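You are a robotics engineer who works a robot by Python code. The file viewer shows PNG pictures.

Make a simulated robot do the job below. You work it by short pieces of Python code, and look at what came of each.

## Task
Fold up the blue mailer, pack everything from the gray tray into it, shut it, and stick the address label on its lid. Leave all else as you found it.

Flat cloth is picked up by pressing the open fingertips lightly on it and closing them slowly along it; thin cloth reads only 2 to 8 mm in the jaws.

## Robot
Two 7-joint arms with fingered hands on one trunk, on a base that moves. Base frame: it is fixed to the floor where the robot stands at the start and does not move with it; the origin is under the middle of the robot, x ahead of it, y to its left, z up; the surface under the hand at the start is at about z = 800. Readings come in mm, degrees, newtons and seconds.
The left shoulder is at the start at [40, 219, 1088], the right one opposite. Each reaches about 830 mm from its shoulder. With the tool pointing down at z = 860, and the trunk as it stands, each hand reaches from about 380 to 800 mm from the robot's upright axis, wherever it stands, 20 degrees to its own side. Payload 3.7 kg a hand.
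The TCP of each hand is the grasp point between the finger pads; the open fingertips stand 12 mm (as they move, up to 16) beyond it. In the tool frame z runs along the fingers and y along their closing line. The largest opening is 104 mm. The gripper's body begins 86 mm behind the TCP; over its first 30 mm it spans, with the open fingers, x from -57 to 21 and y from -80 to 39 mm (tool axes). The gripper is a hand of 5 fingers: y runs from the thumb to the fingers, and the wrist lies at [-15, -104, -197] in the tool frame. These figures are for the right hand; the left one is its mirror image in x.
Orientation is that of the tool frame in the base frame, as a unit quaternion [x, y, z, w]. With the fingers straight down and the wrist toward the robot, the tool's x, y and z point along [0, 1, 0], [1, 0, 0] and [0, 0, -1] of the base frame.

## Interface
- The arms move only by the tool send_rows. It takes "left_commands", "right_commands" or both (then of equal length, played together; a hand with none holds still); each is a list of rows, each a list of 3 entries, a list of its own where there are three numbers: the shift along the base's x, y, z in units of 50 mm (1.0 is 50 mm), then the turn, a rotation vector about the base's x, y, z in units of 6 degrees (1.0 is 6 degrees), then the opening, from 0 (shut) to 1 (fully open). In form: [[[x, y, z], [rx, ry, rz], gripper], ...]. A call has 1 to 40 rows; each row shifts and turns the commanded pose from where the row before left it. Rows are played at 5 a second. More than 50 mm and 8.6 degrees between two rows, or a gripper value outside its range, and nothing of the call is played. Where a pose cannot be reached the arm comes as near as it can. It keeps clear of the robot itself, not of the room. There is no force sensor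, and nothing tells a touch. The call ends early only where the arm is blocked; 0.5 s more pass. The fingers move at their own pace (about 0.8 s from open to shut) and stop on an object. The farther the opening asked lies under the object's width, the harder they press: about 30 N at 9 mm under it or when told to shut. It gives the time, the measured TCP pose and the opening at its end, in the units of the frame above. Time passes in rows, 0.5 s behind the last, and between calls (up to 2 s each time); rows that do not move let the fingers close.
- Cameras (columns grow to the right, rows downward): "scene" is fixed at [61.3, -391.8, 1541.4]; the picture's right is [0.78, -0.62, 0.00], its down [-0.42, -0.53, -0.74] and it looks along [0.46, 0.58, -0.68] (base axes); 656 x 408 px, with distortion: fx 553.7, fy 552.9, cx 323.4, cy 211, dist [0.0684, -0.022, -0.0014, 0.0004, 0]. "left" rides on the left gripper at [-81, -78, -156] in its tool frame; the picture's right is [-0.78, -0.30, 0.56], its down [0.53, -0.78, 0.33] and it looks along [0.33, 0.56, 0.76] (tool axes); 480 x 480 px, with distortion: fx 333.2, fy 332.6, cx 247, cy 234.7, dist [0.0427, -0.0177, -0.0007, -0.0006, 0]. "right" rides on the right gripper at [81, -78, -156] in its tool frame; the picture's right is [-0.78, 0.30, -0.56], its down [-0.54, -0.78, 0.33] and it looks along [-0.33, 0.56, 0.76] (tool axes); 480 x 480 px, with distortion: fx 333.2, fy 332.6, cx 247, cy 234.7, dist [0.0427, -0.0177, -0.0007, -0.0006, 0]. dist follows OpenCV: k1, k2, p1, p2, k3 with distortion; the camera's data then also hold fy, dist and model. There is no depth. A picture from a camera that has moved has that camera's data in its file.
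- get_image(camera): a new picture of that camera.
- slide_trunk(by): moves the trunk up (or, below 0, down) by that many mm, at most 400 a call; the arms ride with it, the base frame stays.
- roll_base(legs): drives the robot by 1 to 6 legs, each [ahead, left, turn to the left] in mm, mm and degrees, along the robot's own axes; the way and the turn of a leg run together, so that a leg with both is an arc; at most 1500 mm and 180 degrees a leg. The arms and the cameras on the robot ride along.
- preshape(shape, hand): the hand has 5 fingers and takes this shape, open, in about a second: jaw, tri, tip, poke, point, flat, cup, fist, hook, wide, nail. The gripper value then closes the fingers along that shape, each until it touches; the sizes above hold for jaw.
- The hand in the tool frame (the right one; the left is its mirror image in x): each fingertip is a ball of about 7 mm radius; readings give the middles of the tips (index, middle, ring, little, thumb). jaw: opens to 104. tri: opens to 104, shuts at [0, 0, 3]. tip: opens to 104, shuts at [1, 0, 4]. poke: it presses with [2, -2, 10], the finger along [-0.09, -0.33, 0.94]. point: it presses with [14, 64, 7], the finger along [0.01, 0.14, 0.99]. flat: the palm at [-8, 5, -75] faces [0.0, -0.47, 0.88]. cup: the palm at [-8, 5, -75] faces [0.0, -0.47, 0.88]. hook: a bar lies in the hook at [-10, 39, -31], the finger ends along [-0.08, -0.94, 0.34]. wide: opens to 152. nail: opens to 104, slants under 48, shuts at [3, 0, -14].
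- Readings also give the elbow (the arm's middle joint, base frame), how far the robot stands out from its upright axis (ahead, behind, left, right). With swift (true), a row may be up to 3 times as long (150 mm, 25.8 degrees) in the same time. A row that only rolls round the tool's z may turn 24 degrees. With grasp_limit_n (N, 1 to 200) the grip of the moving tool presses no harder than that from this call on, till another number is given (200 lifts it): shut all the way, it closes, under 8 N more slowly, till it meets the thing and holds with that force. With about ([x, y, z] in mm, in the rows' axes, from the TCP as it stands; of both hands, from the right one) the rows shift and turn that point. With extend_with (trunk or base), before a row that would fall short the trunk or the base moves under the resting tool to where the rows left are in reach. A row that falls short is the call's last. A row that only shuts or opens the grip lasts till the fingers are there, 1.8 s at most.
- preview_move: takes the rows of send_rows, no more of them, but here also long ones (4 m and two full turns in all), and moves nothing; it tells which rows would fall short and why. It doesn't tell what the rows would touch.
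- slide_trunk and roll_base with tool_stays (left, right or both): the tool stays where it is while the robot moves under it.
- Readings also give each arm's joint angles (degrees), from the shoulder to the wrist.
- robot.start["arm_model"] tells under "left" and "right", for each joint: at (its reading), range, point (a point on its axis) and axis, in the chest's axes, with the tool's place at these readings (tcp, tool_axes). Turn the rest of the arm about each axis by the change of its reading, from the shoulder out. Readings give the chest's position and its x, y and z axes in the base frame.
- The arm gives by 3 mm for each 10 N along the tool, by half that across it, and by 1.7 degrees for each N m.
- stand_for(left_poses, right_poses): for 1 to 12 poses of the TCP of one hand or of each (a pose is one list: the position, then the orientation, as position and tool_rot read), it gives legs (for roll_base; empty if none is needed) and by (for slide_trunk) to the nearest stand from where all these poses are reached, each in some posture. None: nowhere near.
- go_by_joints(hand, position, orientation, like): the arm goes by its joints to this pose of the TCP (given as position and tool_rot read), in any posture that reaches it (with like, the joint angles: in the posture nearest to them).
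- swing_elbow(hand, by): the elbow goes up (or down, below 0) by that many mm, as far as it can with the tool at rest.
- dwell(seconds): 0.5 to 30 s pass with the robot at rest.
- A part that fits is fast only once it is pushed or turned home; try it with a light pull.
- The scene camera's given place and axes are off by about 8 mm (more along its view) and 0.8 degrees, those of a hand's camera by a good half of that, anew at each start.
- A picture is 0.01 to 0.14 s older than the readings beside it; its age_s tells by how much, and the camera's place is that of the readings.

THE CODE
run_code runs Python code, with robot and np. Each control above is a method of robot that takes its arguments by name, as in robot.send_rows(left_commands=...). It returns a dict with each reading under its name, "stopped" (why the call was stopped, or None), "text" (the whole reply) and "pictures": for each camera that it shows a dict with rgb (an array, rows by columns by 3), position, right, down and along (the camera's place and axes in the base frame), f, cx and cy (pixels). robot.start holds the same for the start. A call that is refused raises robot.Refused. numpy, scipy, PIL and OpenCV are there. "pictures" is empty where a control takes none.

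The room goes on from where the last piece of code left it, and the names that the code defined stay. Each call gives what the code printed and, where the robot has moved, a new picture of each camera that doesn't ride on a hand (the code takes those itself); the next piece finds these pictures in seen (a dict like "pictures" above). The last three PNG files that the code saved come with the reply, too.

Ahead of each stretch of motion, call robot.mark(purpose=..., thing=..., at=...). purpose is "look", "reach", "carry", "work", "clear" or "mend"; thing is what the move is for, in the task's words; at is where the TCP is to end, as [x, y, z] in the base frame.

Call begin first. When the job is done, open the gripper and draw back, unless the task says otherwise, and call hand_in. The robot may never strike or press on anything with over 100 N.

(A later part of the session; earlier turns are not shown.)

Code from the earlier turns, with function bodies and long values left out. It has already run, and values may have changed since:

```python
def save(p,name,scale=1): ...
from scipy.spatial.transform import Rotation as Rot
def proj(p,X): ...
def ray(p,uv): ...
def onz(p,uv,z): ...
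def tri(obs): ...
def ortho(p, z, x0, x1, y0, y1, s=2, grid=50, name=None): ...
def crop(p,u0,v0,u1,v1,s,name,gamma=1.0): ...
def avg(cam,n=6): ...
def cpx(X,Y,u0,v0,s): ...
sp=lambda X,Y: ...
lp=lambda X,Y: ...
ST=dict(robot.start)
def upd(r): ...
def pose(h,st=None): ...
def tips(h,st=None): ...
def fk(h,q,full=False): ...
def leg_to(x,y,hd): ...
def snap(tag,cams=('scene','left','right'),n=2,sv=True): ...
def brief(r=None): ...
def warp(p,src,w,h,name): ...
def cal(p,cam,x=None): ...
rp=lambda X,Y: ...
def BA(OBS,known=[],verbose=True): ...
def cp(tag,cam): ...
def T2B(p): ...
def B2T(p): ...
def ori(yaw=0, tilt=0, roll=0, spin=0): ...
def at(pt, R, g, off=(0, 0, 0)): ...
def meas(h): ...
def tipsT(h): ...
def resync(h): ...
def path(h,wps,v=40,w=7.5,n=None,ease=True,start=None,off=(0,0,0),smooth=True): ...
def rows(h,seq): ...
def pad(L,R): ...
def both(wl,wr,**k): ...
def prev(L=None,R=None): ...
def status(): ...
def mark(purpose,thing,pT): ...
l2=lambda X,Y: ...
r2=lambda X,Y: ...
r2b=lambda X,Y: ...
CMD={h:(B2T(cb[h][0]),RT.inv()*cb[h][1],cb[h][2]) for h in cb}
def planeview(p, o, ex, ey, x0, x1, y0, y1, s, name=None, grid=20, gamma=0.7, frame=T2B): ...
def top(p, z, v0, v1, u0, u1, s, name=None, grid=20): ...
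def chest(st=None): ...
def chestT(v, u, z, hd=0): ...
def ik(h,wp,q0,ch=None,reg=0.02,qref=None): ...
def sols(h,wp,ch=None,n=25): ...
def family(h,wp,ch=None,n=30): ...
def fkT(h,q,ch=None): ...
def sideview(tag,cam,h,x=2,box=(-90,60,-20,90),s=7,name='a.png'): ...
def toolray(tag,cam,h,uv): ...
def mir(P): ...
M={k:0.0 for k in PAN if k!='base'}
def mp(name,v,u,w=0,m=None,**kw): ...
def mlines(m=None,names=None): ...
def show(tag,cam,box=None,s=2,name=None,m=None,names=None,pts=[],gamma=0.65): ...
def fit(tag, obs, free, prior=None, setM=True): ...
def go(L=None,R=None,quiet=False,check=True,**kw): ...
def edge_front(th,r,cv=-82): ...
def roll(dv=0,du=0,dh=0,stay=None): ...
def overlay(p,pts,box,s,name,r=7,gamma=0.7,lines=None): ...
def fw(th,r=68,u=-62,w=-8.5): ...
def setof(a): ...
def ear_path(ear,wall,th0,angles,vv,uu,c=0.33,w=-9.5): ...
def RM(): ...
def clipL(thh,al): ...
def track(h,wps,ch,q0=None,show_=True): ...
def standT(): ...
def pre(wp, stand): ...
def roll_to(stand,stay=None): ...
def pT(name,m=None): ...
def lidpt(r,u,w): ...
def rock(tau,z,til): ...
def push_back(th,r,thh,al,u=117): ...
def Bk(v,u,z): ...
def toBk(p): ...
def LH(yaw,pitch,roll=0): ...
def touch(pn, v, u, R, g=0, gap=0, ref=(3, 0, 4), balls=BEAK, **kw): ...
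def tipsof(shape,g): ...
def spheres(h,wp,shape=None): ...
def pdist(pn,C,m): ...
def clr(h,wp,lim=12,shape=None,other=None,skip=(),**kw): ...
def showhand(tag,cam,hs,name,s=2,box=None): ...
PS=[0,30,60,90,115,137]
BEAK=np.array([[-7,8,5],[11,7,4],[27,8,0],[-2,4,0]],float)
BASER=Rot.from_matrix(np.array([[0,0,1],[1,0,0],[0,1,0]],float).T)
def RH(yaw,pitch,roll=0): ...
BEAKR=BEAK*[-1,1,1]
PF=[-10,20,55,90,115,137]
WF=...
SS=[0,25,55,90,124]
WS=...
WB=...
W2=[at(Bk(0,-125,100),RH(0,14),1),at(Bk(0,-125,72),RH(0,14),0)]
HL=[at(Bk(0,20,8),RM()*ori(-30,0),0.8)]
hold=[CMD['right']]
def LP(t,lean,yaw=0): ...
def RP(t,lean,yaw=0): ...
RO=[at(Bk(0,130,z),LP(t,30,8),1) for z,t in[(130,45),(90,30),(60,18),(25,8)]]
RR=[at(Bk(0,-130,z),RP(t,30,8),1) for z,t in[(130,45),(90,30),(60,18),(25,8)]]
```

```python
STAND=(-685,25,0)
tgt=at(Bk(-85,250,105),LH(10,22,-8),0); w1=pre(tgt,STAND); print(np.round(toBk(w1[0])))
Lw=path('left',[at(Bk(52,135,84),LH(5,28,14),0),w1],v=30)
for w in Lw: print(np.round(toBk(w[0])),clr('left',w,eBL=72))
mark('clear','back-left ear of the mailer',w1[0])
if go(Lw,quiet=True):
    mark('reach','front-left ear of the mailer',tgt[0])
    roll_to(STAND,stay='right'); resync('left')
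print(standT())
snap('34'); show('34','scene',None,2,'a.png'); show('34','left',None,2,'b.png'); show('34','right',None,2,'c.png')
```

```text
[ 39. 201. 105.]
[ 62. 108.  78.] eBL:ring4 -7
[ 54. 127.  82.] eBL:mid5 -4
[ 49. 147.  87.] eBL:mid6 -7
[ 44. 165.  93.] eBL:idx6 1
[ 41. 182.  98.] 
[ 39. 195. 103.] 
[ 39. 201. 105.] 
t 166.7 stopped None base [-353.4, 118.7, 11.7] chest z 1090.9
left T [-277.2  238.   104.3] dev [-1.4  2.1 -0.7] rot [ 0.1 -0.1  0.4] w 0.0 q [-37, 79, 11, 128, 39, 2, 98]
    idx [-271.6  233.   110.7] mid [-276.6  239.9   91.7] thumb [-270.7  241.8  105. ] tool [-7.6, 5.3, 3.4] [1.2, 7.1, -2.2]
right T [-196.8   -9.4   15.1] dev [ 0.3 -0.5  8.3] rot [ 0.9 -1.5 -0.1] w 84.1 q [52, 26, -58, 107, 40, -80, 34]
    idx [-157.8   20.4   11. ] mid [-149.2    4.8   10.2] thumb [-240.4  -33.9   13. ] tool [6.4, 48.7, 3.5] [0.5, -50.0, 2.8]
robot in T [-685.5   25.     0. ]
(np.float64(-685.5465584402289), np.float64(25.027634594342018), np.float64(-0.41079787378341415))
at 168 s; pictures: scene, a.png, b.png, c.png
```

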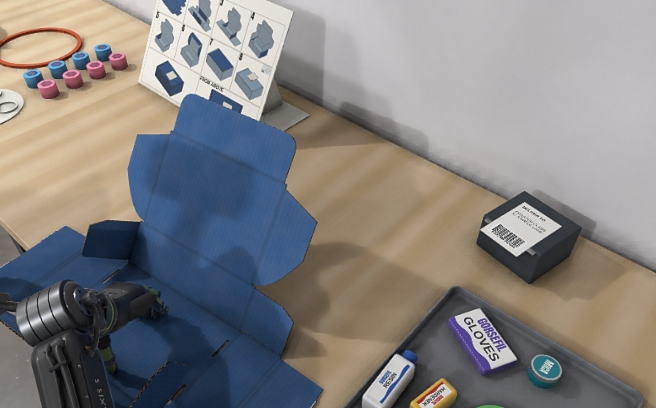

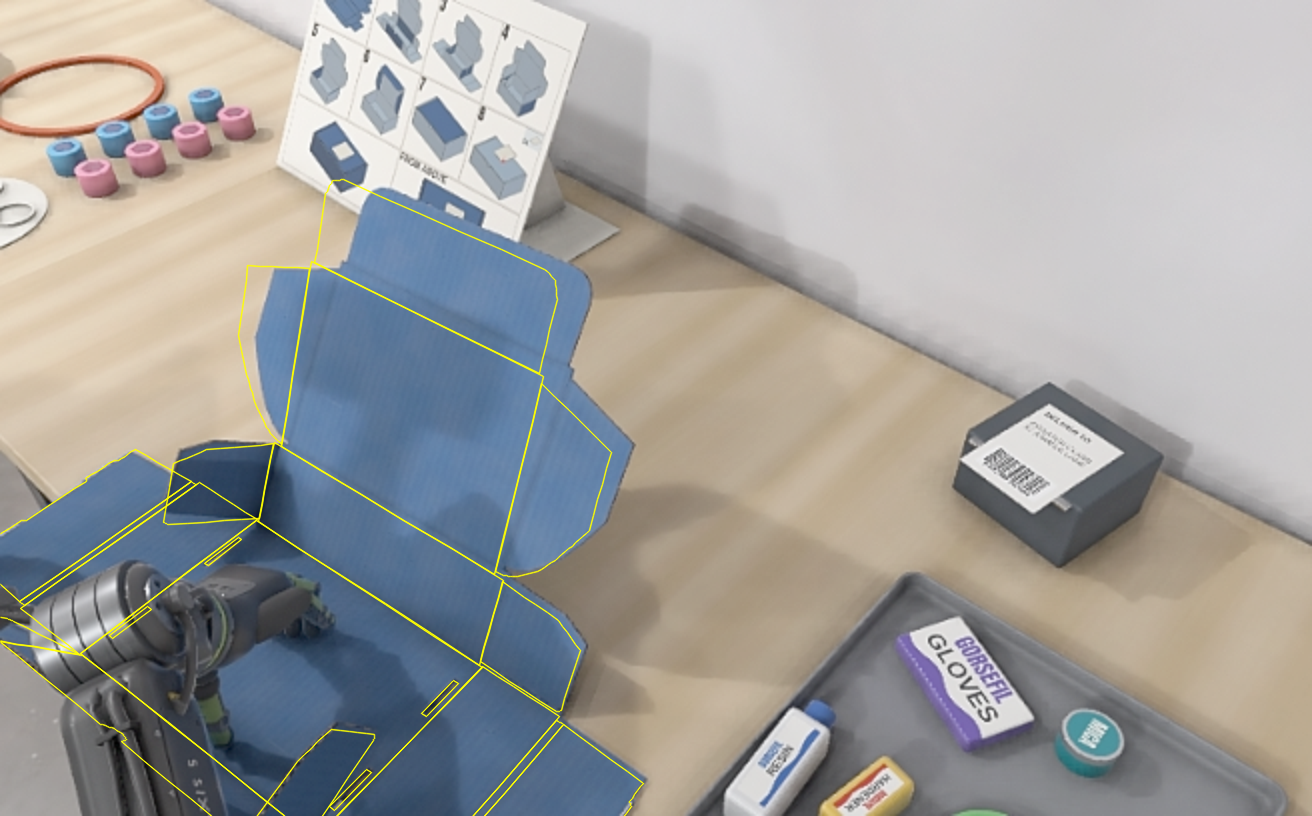

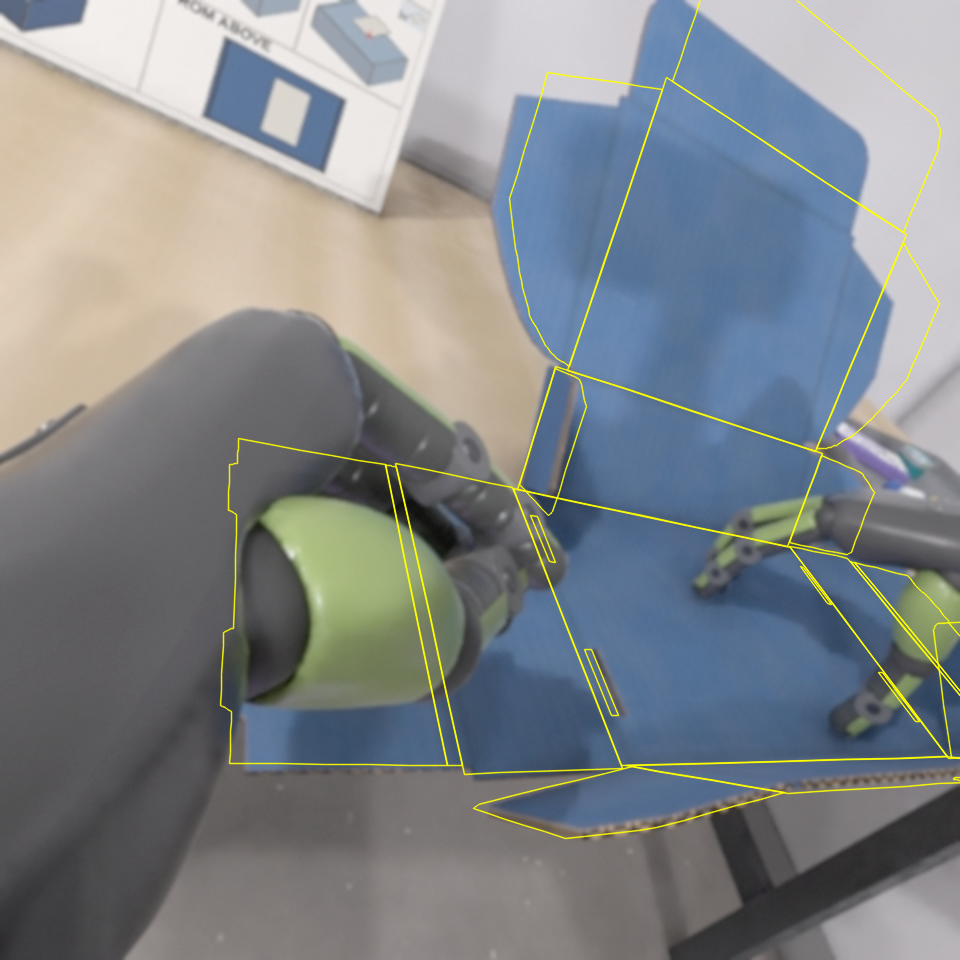

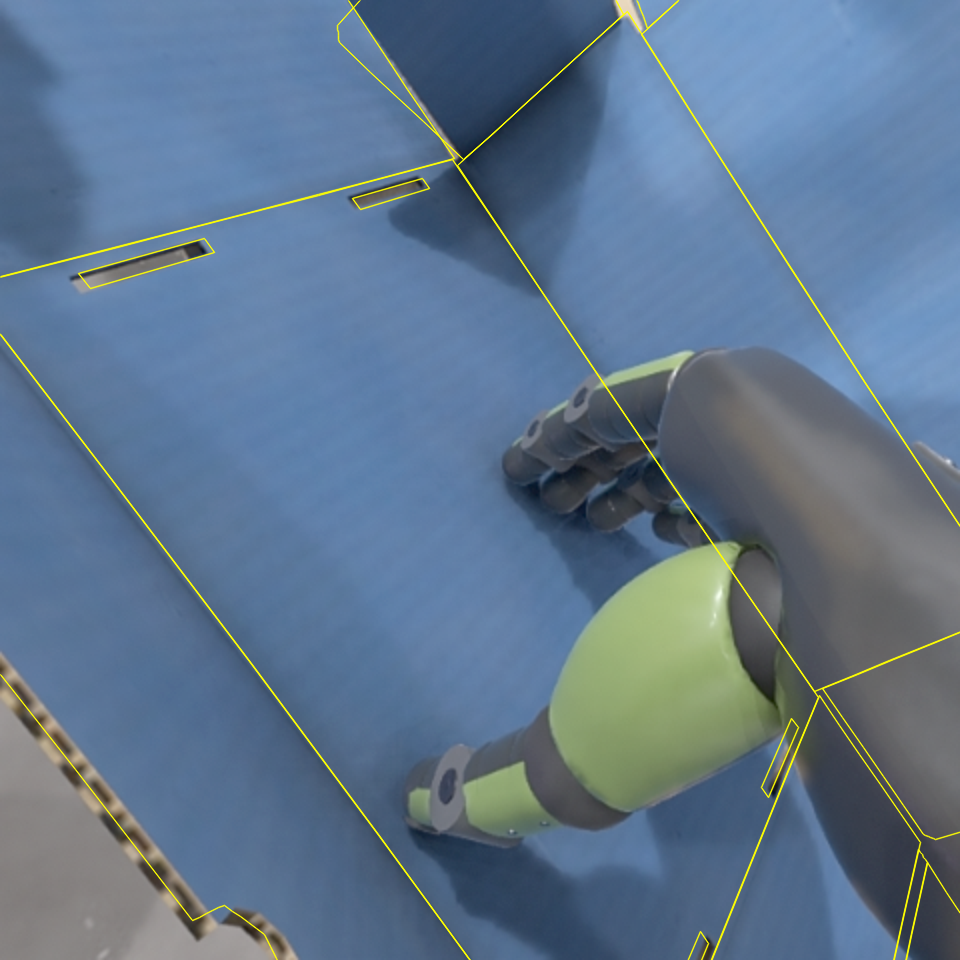

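```python
obs=[('scene','flR',301.5,-190,lp(634,445)),('scene','flL',301.5,190,lp(275,268)),('scene','eBR',146,-210,lp(587,645)),('scene','eBL',146,210,lp(182,449)),
('left','flL',301.5,190,lp(514,96)),('left','eBL',146,210,lp(575,390)),('left','eBL',92,210,lp(553,487)),('left','eFL',-146,210,lp(570,830)),('left','eFL',-92,210,lp(484,808)),('left','front',-163.5,129.5,lp(790,790))]
fit('34',obs,['back','lid','eBL','eBR','front','eFL'])
PF=[-10,20,55,90,115,140]
WF=[touch('eFL',-85.5-52,129.5+60,LH(y,p_,r_),eFL=ps,gap=8 if ps<0 else 0) for ps,(y,p_,r_) in zip(PF,[(14,18,-18),(8,20,-18),(0,23,-18),(-8,25,-18),(-14,27,-18),(-18,28,-18)])]
A=[at(Bk(-140,238,70),LH(13,20,-14),0),at(Bk(-155,212,40),LH(14,18,-18),0)]
La=path('left',A+[WF[0]],v=32)
for w in La: print(np.round(toBk(w[0])),clr('left',w))
for ps,w in zip(PF,WF): print(ps,np.round(toBk(w[0])),clr('left',w,eFL=ps))
r=prev(La+path('left',WF[1:],v=16,start=WF[0]))
```

```text
{'back': 54.4, 'lid': -0.9, 'eBL': 69.7, 'eBR': -3.1, 'front': 59.0, 'eFL': -8.0} res [0.9 2.3 0.6 0.8 2.4 3.  2.4 2.7 5.6 2.1]
[-100.  249.   98.] 
[-123.  246.   86.] 
[-141.  237.   68.] 
[-153.  219.   45.] 
[-152.  199.   35.] eFL:idx5 8
[-144.  187.   32.] eFL:idx4 -1
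-10 [-144.  187.   32.] eFL:idx4 -2
20 [-110.  194.   52.] eFL:idx5 -2
55 [-79. 180.  70.] eFL:idx6 0
90 [-61. 145.  81.] eFL:idx6 -0
115 [-62. 116.  80.] eFL:idx6 0
140 [-72.  93.  74.] eFL:th6 -0
every row is in reach
left fingertips at the last pose, as now bent (base frame): [[61.0, 259.0, 880.0], [63.0, 269.0, 863.0], [71.0, 278.0, 853.0], [78.0, 295.0, 847.0], [66.0, 268.0, 877.0]]
at 170 s; pictures: scene
```

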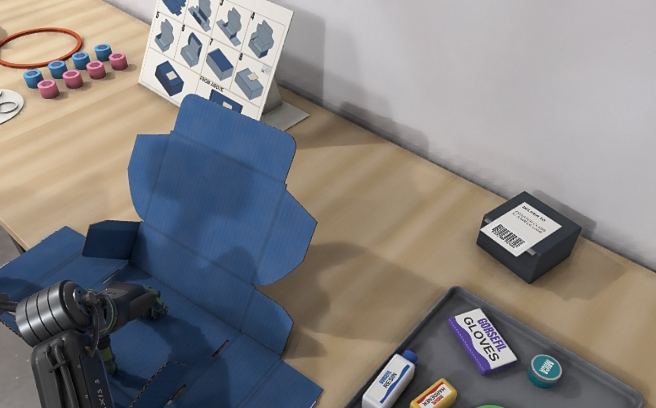

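```python
mark('reach','front-left ear of the mailer',WF[0][0])
if go(La,quiet=True):
    mark('work','front-left ear of the mailer',WF[-1][0])
    go(path('left',WF[1:],v=16))
M['eFL']=140
snap('35'); show('35','scene',(0,100,330,408),3.5,'a.png'); show('35','left',None,2,'b.png'); show('35','right',None,2,'c.png')
```

```text
t 175.5 stopped None base [-353.3, 118.7, 11.7] chest z 1089.4
left T [-250.8   82.7   76.3] dev [ 1.1 -0.4  2.2] rot [-0. -0. -0.] w 0.0 q [68, 60, -94, 110, 0, 15, 127]
    idx [-248.9   74.3   81.8] mid [-247.2   84.2   64.9] thumb [-244.3   82.4   77.9] tool [-6.9, 6.2, 4.2] [1.2, 6.3, -1.8]
right T [-196.3   -9.8   15.5] dev [ 0.8 -0.9  8.7] rot [ 0.9 -1.7 -0.2] w 83.6 q [52, 26, -58, 107, 39, -81, 34]
    idx [-157.2   20.    11.5] mid [-148.6    4.4   10.8] thumb [-239.9  -34.3   13.2] tool [6.4, 48.7, 3.5] [0.5, -50.0, 2.8]
at 176 s; pictures: scene, a.png, b.png, c.png
```

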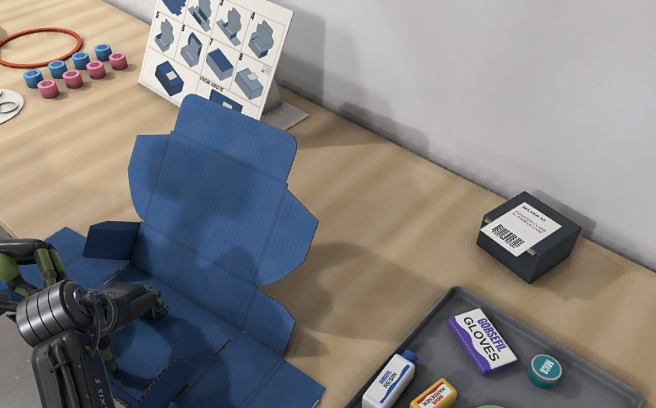

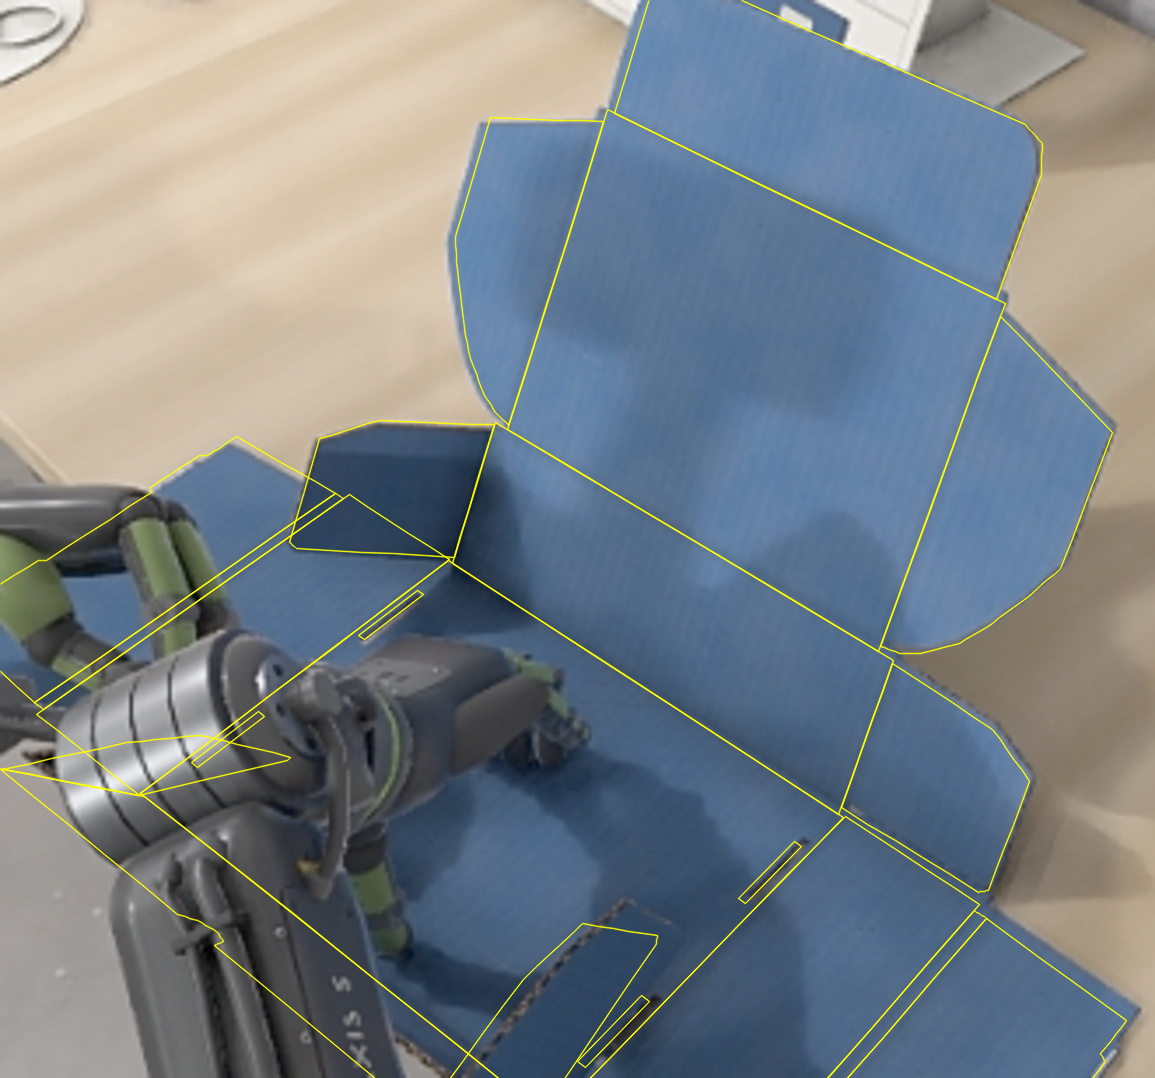

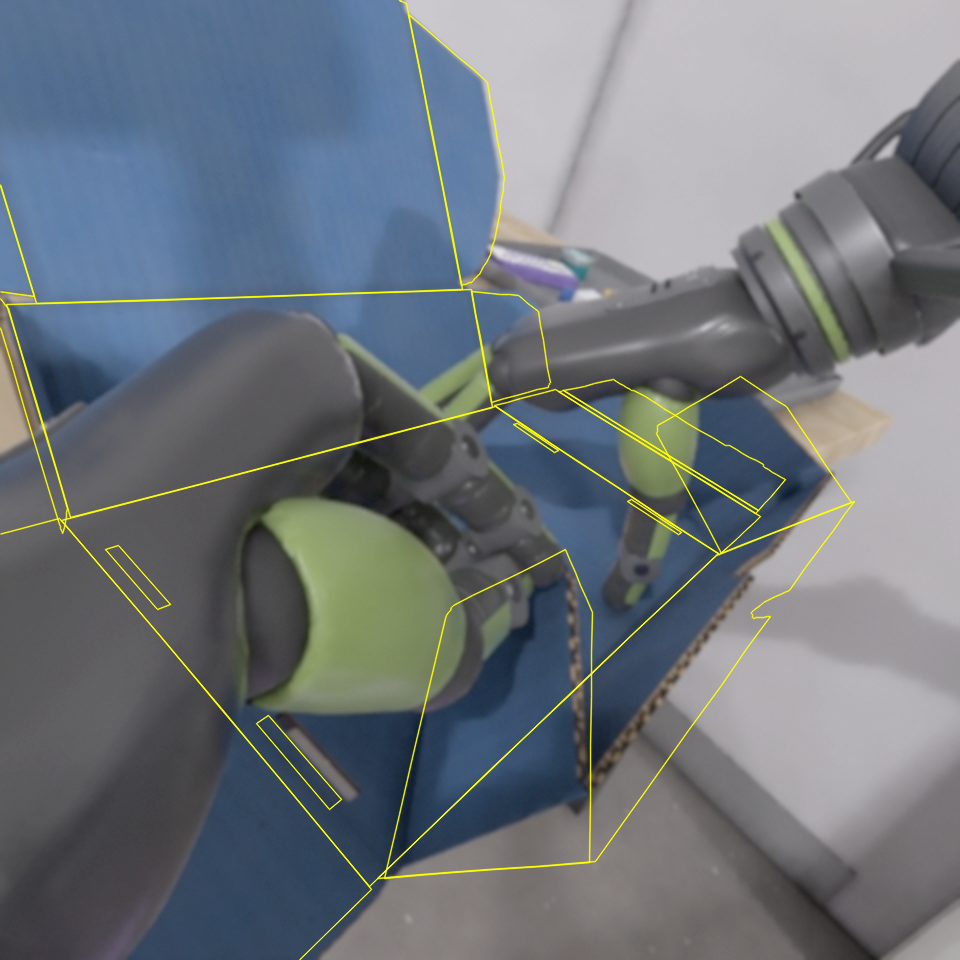

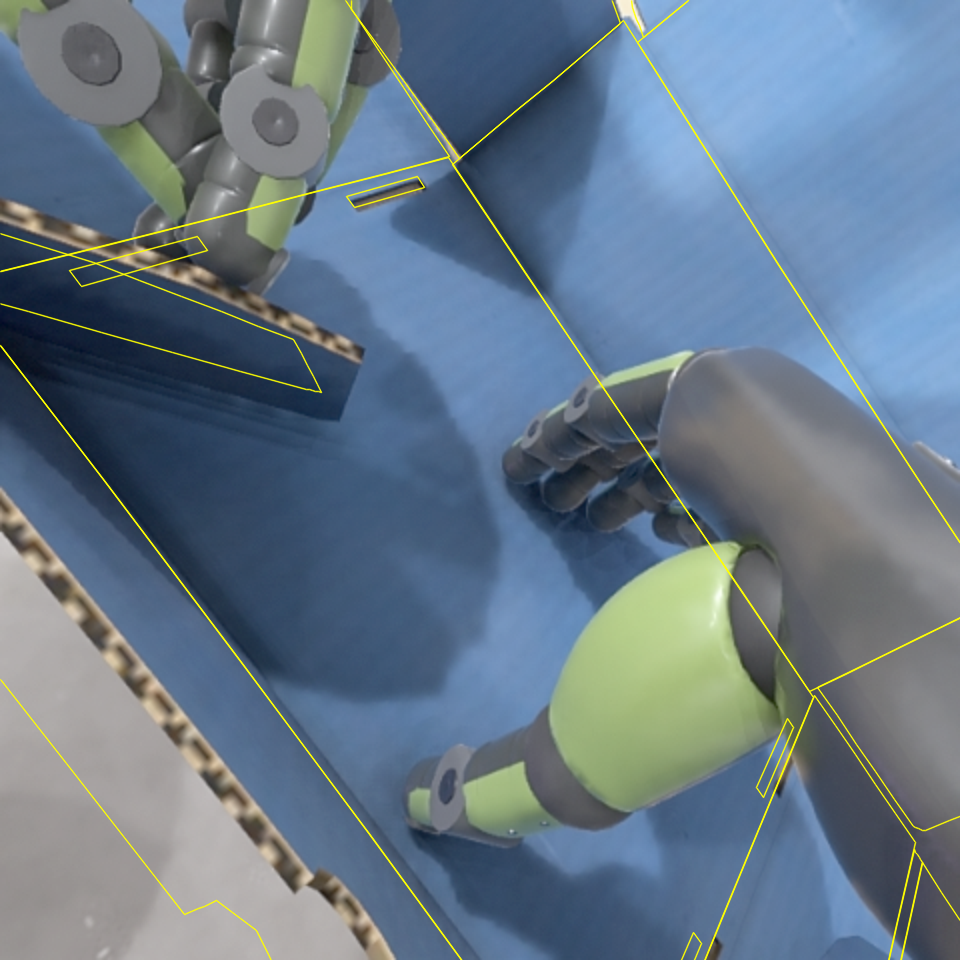

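```python
obs=[('scene','iR',79.6,-293,cpx(1138,1009,0,100,3.5)),('scene','iL',79.6,293,cpx(229,441,0,100,3.5)),('scene','flR',301.5,-190,cpx(1116,432,0,100,3.5)),('scene','flL',301.5,190,cpx(481,122,0,100,3.5)),
('right','front',-163.5,11.5,lp(303,885)),('left','front',-163.5,129.5,lp(581,806)),('right','eFL',-146,210,lp(362,353)),('right','eFL',-89,210,lp(339,420)),('right','base',85.5,131,lp(458,162)),('scene','eFR',-146,-210,cpx(627,900,0,100,3.5))]
fit('35',obs,['dv','du','yaw','back','lid','front','eFL','eFR'])
M['eFL']=72; M['front']=62
U0=at(Bk(-60,198,-22),LH(0,-15,0),0)
A=[at(Bk(-62,135,84),LH(-10,26,-14),0),at(Bk(-90,200,76),LH(-5,18,-8),0),at(Bk(-146,212,35),LH(0,2,0),0),at(Bk(-135,205,-24),LH(0,-13,0),0),U0]
La=path('left',A,v=36)
for w in La: print(np.round(toBk(w[0])),clr('left',w))
r=prev(La)
```

```text
{'dv': -169.0, 'du': -7.8, 'yaw': 5.7, 'back': 68.5, 'lid': -21.7, 'front': 65.3, 'eFL': 140.2, 'eFR': 86.8} res [2.  1.3 0.7 0.6 1.9 6.3 3.4 3.1 2.1 1.5]
[-68. 107.  78.] eFL:th4 -6
[-63. 127.  83.] eFL:th5 -7
[-65. 158.  83.] eFL:idx6 -7
[-82. 194.  78.] 
[-104.  204.   71.] 
[-131.  210.   55.] 
[-146.  212.   36.] 
[-143.  209.    3.] 
[-136.  205.  -24.] 
[-116.  203.  -24.] 
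[-81. 200. -23.] sL:idx6 9, tL:idx5 11
[-60. 198. -22.] sL:idx6 8, tL:idx5 10, iL:idx5 12
every row is in reach
left fingertips at the last pose, as now bent (base frame): [[48.0, 365.0, 787.0], [42.0, 360.0, 769.0], [43.0, 359.0, 753.0], [43.0, 367.0, 735.0], [46.0, 369.0, 777.0]]
at 176 s; pictures: scene
```

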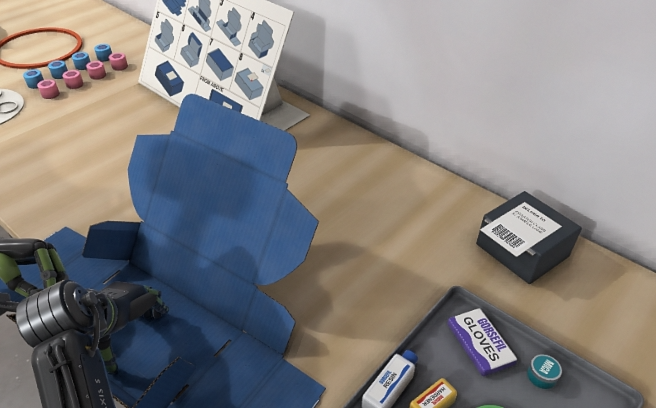

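```python
M.update(back=55,lid=0)
mark('reach','left side panel of the mailer',U0[0])
go(La)
snap('36'); show('36','scene',(0,100,330,408),3.5,'a.png'); show('36','left',None,2,'b.png'); show('36','right',None,2,'c.png')
```

```text
t 178.4 stopped None base [-353.3, 118.7, 11.7] chest z 1089.9
left T [-249.2  184.1  -22.5] dev [-0.8  0.8 -0.5] rot [ 0.2  0.1 -0.4] w 0.0 q [17, 52, -61, 85, 33, 48, 112]
    idx [-247.   182.7  -16. ] mid [-248.9  179.2  -33.3] thumb [-239.1  188.1  -25.4] tool [-5.9, 2.0, 3.2] [2.0, 10.4, -3.7]
right T [-195.3   -8.7   15.4] dev [1.7 0.2 8.6] rot [ 1.  -1.5  0.1] w 83.6 q [52, 26, -58, 107, 39, -80, 34]
    idx [-156.4   21.3   11.3] mid [-147.8    5.7   10.6] thumb [-238.8  -33.3   13.2] tool [6.4, 48.7, 3.5] [0.5, -50.0, 2.8]
at 178 s; pictures: scene, a.png, b.png, c.png
```

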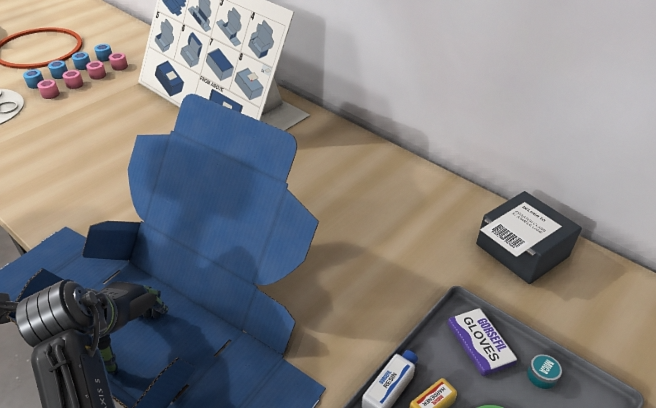

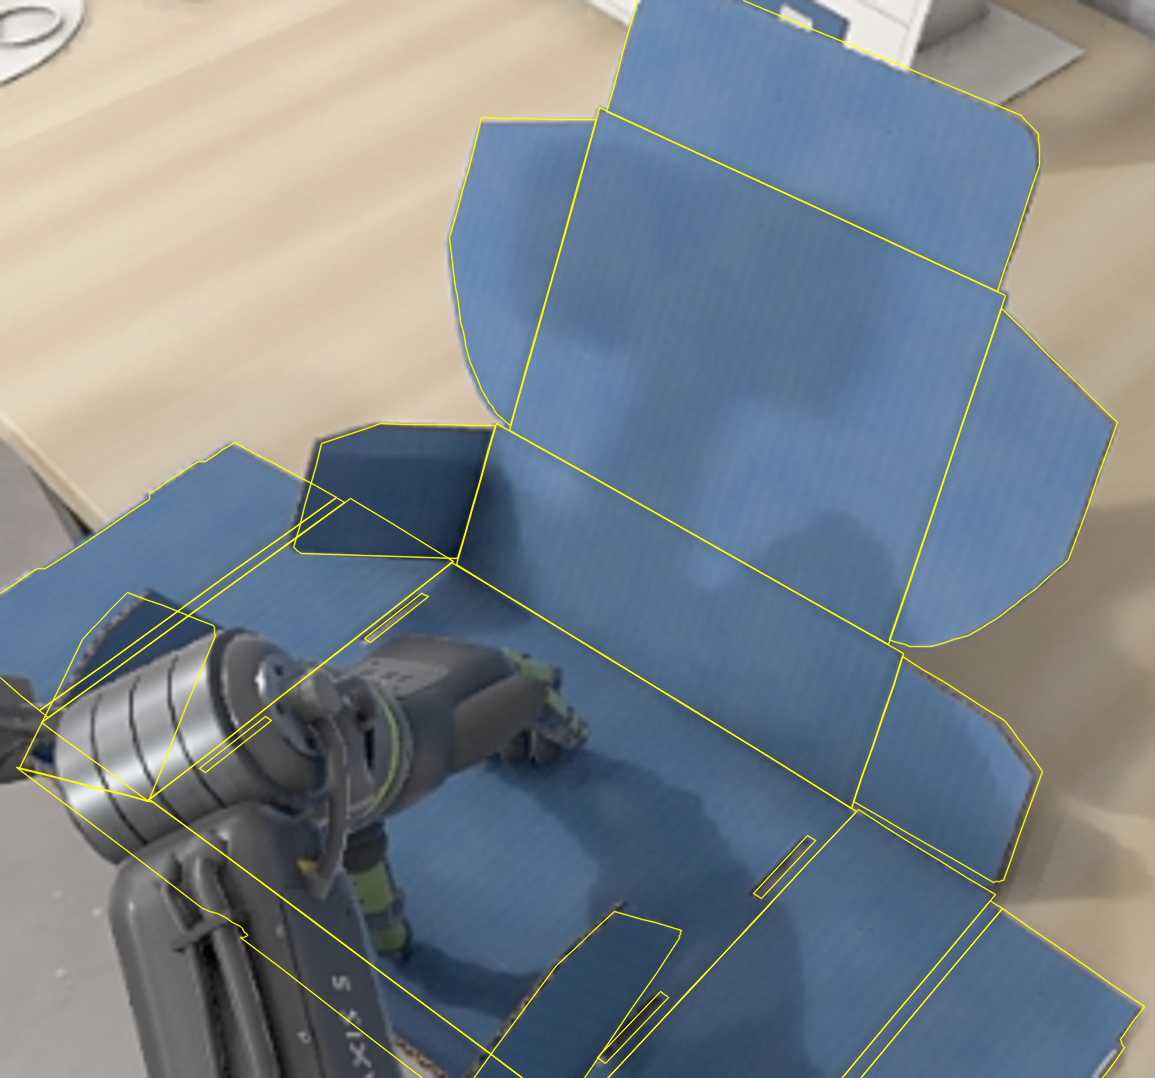

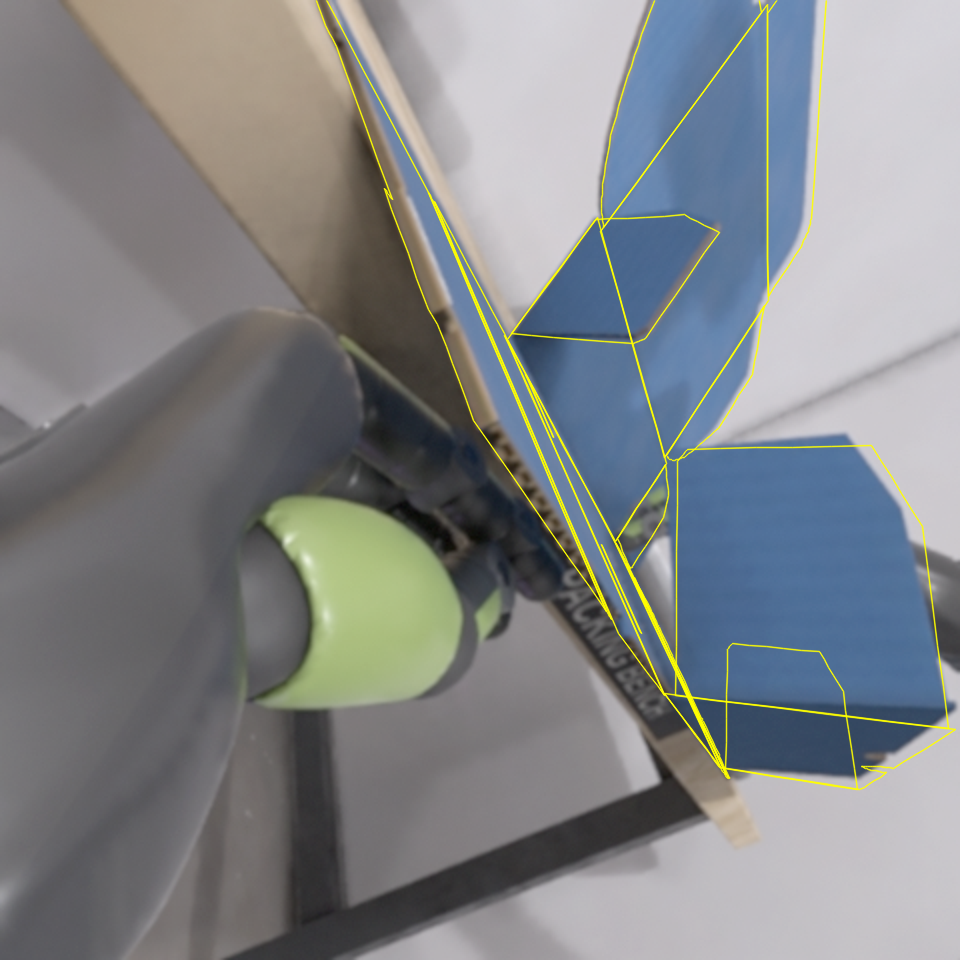

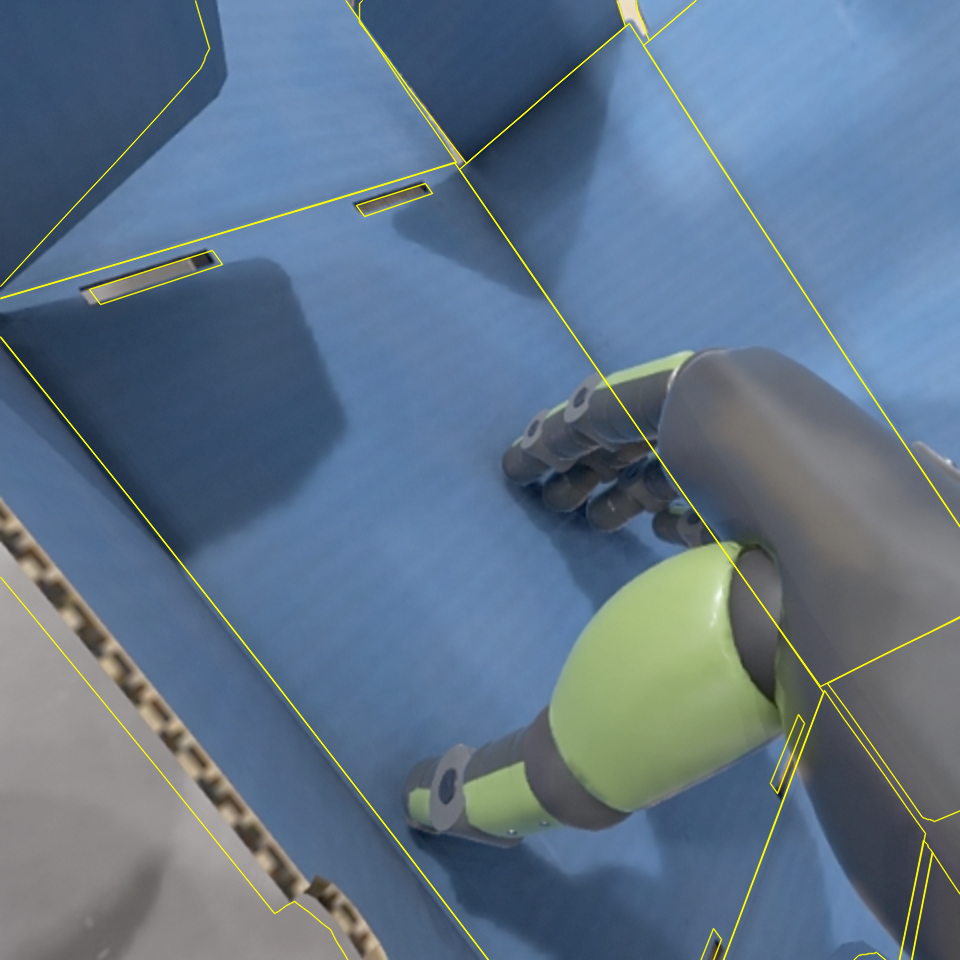

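```python
obs=[('left','eFL',-146,210,lp(846,435)),('left','front',-163.5,129.5,lp(953,707)),('right','eFL',-92,210,lp(227,76)),('right','front',-163.5,11.5,lp(296,898)),('scene','eFL',-146,210,cpx(146,591,0,100,3.5))]
fit('36',obs,['front','eFL'])
mr=(*meas('right'),0.8)
for s in(115,120,125,130): print(s,clr('right',mr,lim=30,skip=('base','front','back'),sL=s,eFL=s+15,eBL=s+15))
SS=[0,25,55,90,108,126]
WS=[touch('sL',v,132.5+62,LH(y,p_,0),g=0.05,sL=s) for s,v,(y,p_) in zip(SS,[-58,-57,-48,-15,-7,-5],[(0,-15),(0,-7),(0,7),(0,21),(0,30),(0,40)])]
for s,w in zip(SS,WS): print(s,np.round(toBk(w[0])),clr('left',w,sL=s,eFL=max(72,s+15),eBL=max(72,s+15)))
Ls=path('left',WS,v=16); print(len(Ls)); r=prev(Ls)
```

```text
{'front': 64.6, 'eFL': 75.2} res [5.5 3.4 2.4 4.8 0.1]
115 BENCH:mid6 4
120 BENCH:mid6 4
125 iL:body 20, BENCH:mid6 4
130 iL:body 6, BENCH:mid6 4
0 [-58. 199. -14.] sL:idx6 0, tL:idx5 2, iL:idx5 4
25 [-57. 200.  16.] sL:idx6 0, tL:idx6 6, iL:idx5 7
55 [-48. 183.  47.] sL:idx6 0, tL:idx6 4, iL:idx6 10
90 [-15. 146.  67.] sL:idx6 0, tL:idx6 3, iL:idx6 8
108 [ -7. 125.  68.] sL:idx6 0, tL:idx6 3, iL:idx6 8
126 [ -5. 104.  61.] sL:idx6 0, tL:idx6 3, iL:idx6 8
13
every row is in reach
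left fingertips at the last pose, as now bent (base frame): [[126.0, 288.0, 865.0], [120.0, 299.0, 851.0], [121.0, 311.0, 841.0], [117.0, 329.0, 837.0], [130.0, 300.0, 863.0]]
at 178 s; pictures: scene
```

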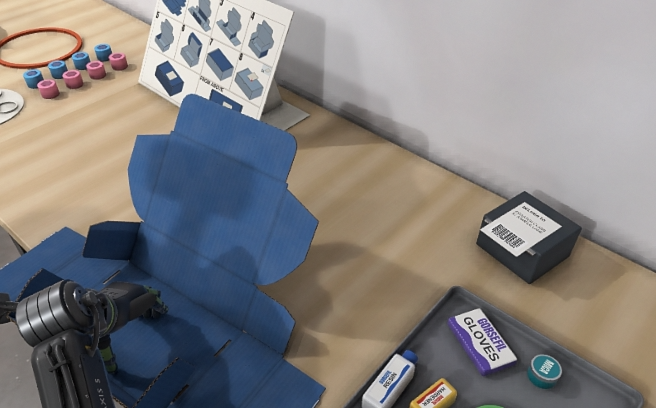

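```python
def sideL(s,r=62,v=None,g=0.05):
    v=np.interp(s,[0,25,55,90,108,126],[-58,-57,-48,-15,-7,-5]) if v is None else v
    return touch('sL',v,132.5+r,LH(0,np.interp(s,[0,25,55,90,108,126],[-15,-7,7,21,30,40]),0),g=g,sL=s)
WS=[sideL(s) for s in(0,25,55,80,104)]
mark('work','left side panel of the mailer',sideL(124)[0])
go(path('left',WS,v=15))
M.update(sL=104,eFL=115,eBL=115)
snap('37'); show('37','scene',(0,100,330,408),3.5,'a.png'); show('37','left',None,2,'b.png'); show('37','right',None,2,'c.png')
```

```text
t 181.3 stopped None base [-353.3, 118.7, 11.7] chest z 1089.9
left T [-189.8  121.8   69.5] dev [0.8 1.6 1.4] rot [-0.1 -0.1 -0.2] w 1.3 q [56, 62, -76, 115, 36, -16, 107]
    idx [-186.8  117.1   75.7] mid [-187.1  126.4   59.4] thumb [-181.4  126.6   70.9] tool [-7.8, 2.6, 1.5] [0.6, 8.8, -4.2]
right T [-195.8   -8.1   15.6] dev [1.3 0.8 8.8] rot [ 0.9 -1.6 -0.3] w 83.6 q [52, 26, -58, 107, 39, -81, 34]
    idx [-156.7   21.6   11.6] mid [-148.5    6.2   10.6] thumb [-239.5  -32.4   13.3] tool [6.4, 48.7, 3.5] [0.5, -50.0, 2.8]
at 181 s; pictures: scene, a.png, b.png, c.png
```

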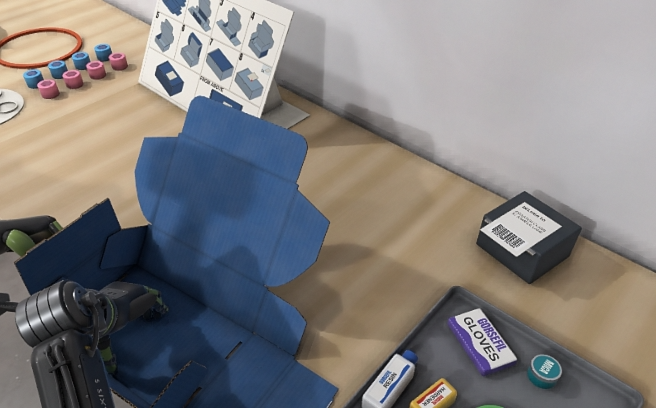

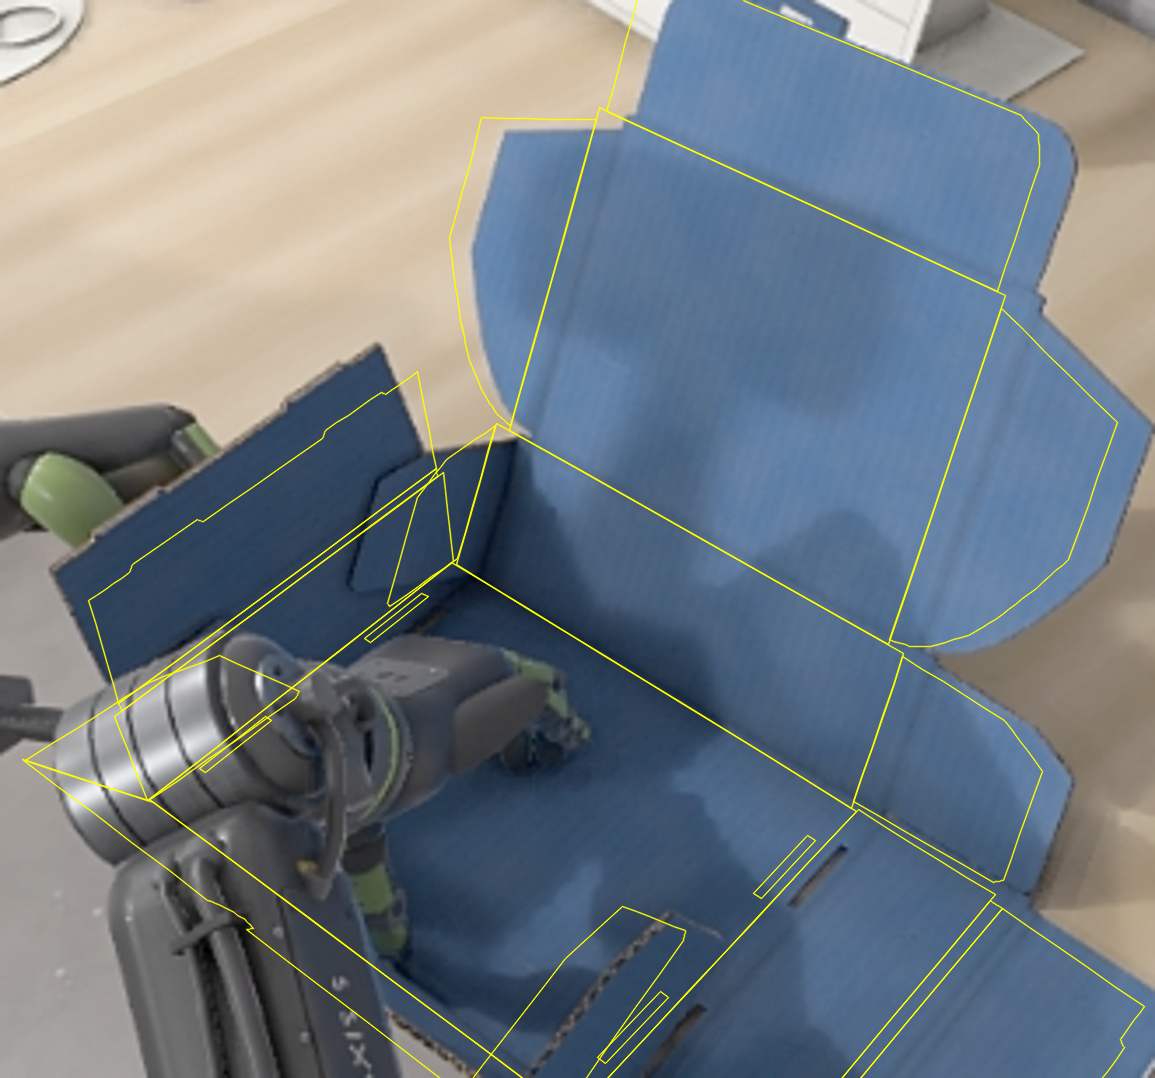

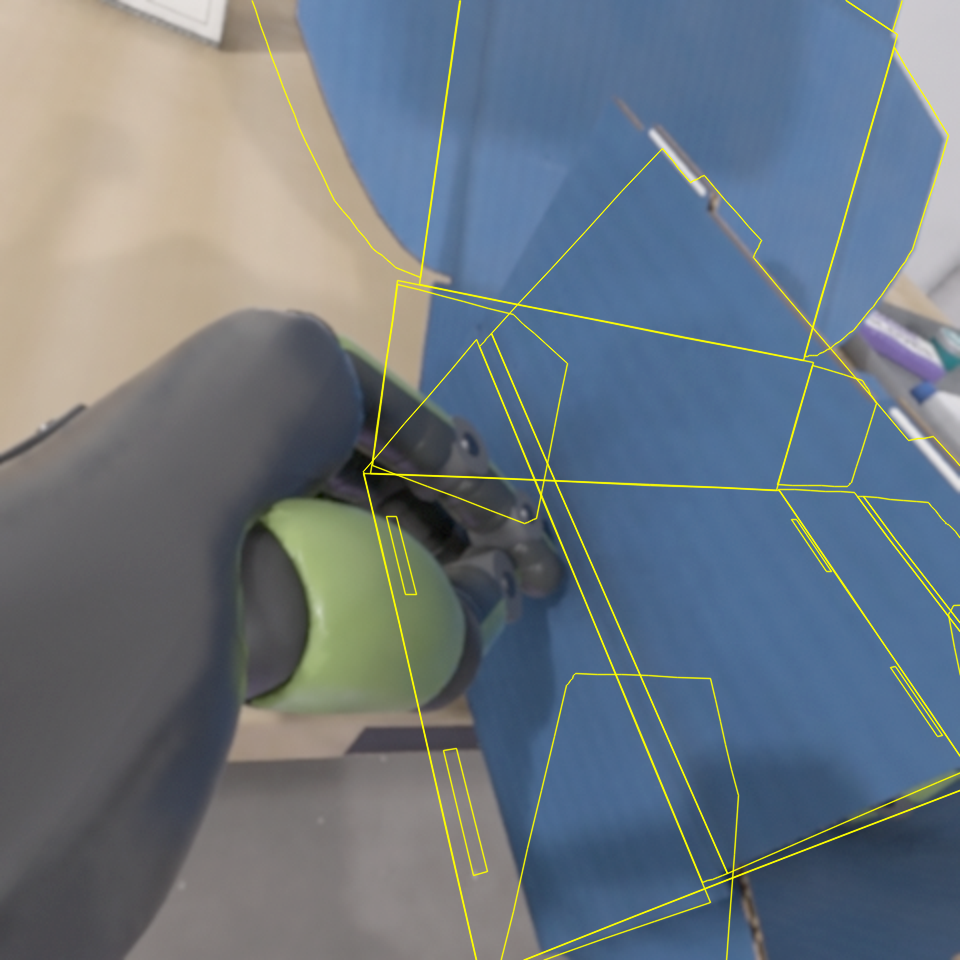

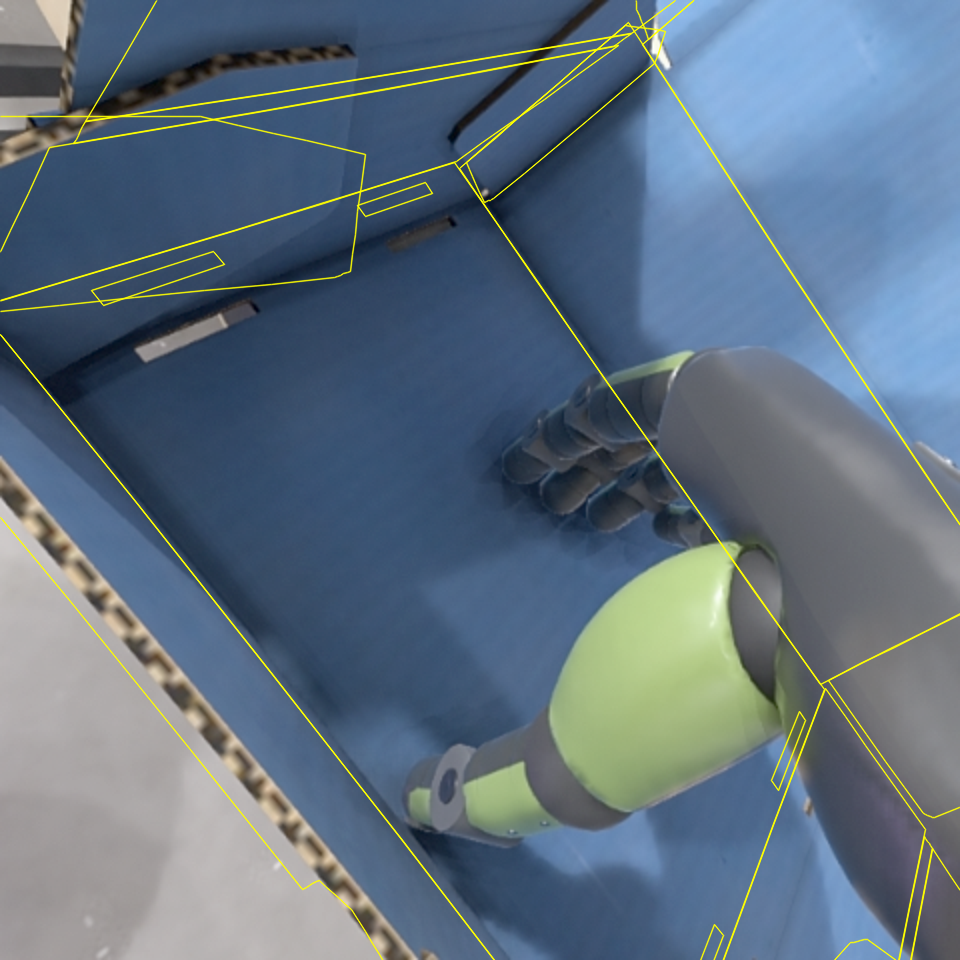

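```python
c=lambda X,Y:cpx(X,Y,0,100,3.5)
obs=[('scene','flR',301.5,-190,c(1153,427)),('scene','flL',301.5,190,c(505,131)),('scene','eBR',146,-210,c(1073,782)),('scene','iL',79.6,293,c(381,345)),('scene','iL',-79.6,293,c(52,568)),
('scene','base',60.5,-126,c(843,848)),('scene','base',29.5,-126,c(792,906)),('scene','base',-29.5,-126,c(702,1008)),
('right','base',60.5,126,lp(454,220)),('right','base',29.5,126,lp(389,247)),('right','base',-29.5,126,lp(253,304)),('right','base',-60.5,126,lp(140,356)),
('right','eFL',-146,210,lp(352,50)),('right','eBL',89,210,lp(452,136)),('left','iL',79.6,293,lp(618,98)),('scene','eFR',-146,-210,c(669,914)),('scene','back',163.5,129.5,c(520,436))]
fit('37',obs,['dv','du','yaw','back','front','sL','iL','eFL','eBL'])
show('37','scene',None,2,'a.png'); show('37','right',None,2,'c.png')
top(cp('37','scene'),0,-200,150,-500,-150,2.6,'b.png')
print(mp('iR',79.6,-293),mp('iR',60,-296.5),mp('iR',-79.6,-293))
```

```text
{'dv': -165.5, 'du': -23.1, 'yaw': 6.5, 'back': 53.0, 'front': 68.0, 'sL': 91.2, 'iL': -0.4, 'eFL': 89.2, 'eBL': 90.0} res [0.7 1.4 1.6 0.4 1.2 1.8 0.4 1.7 3.8 0.8 2.3 5.7 1.  1.1 5.  0.6 0.8]
[ -53.17442194 -305.18342102    1.        ] [ -72.2504186  -310.88573206    1.        ] [-211.34536018 -323.25534109    1.        ]
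at 181 s; pictures: a.png, c.png, b.png
```

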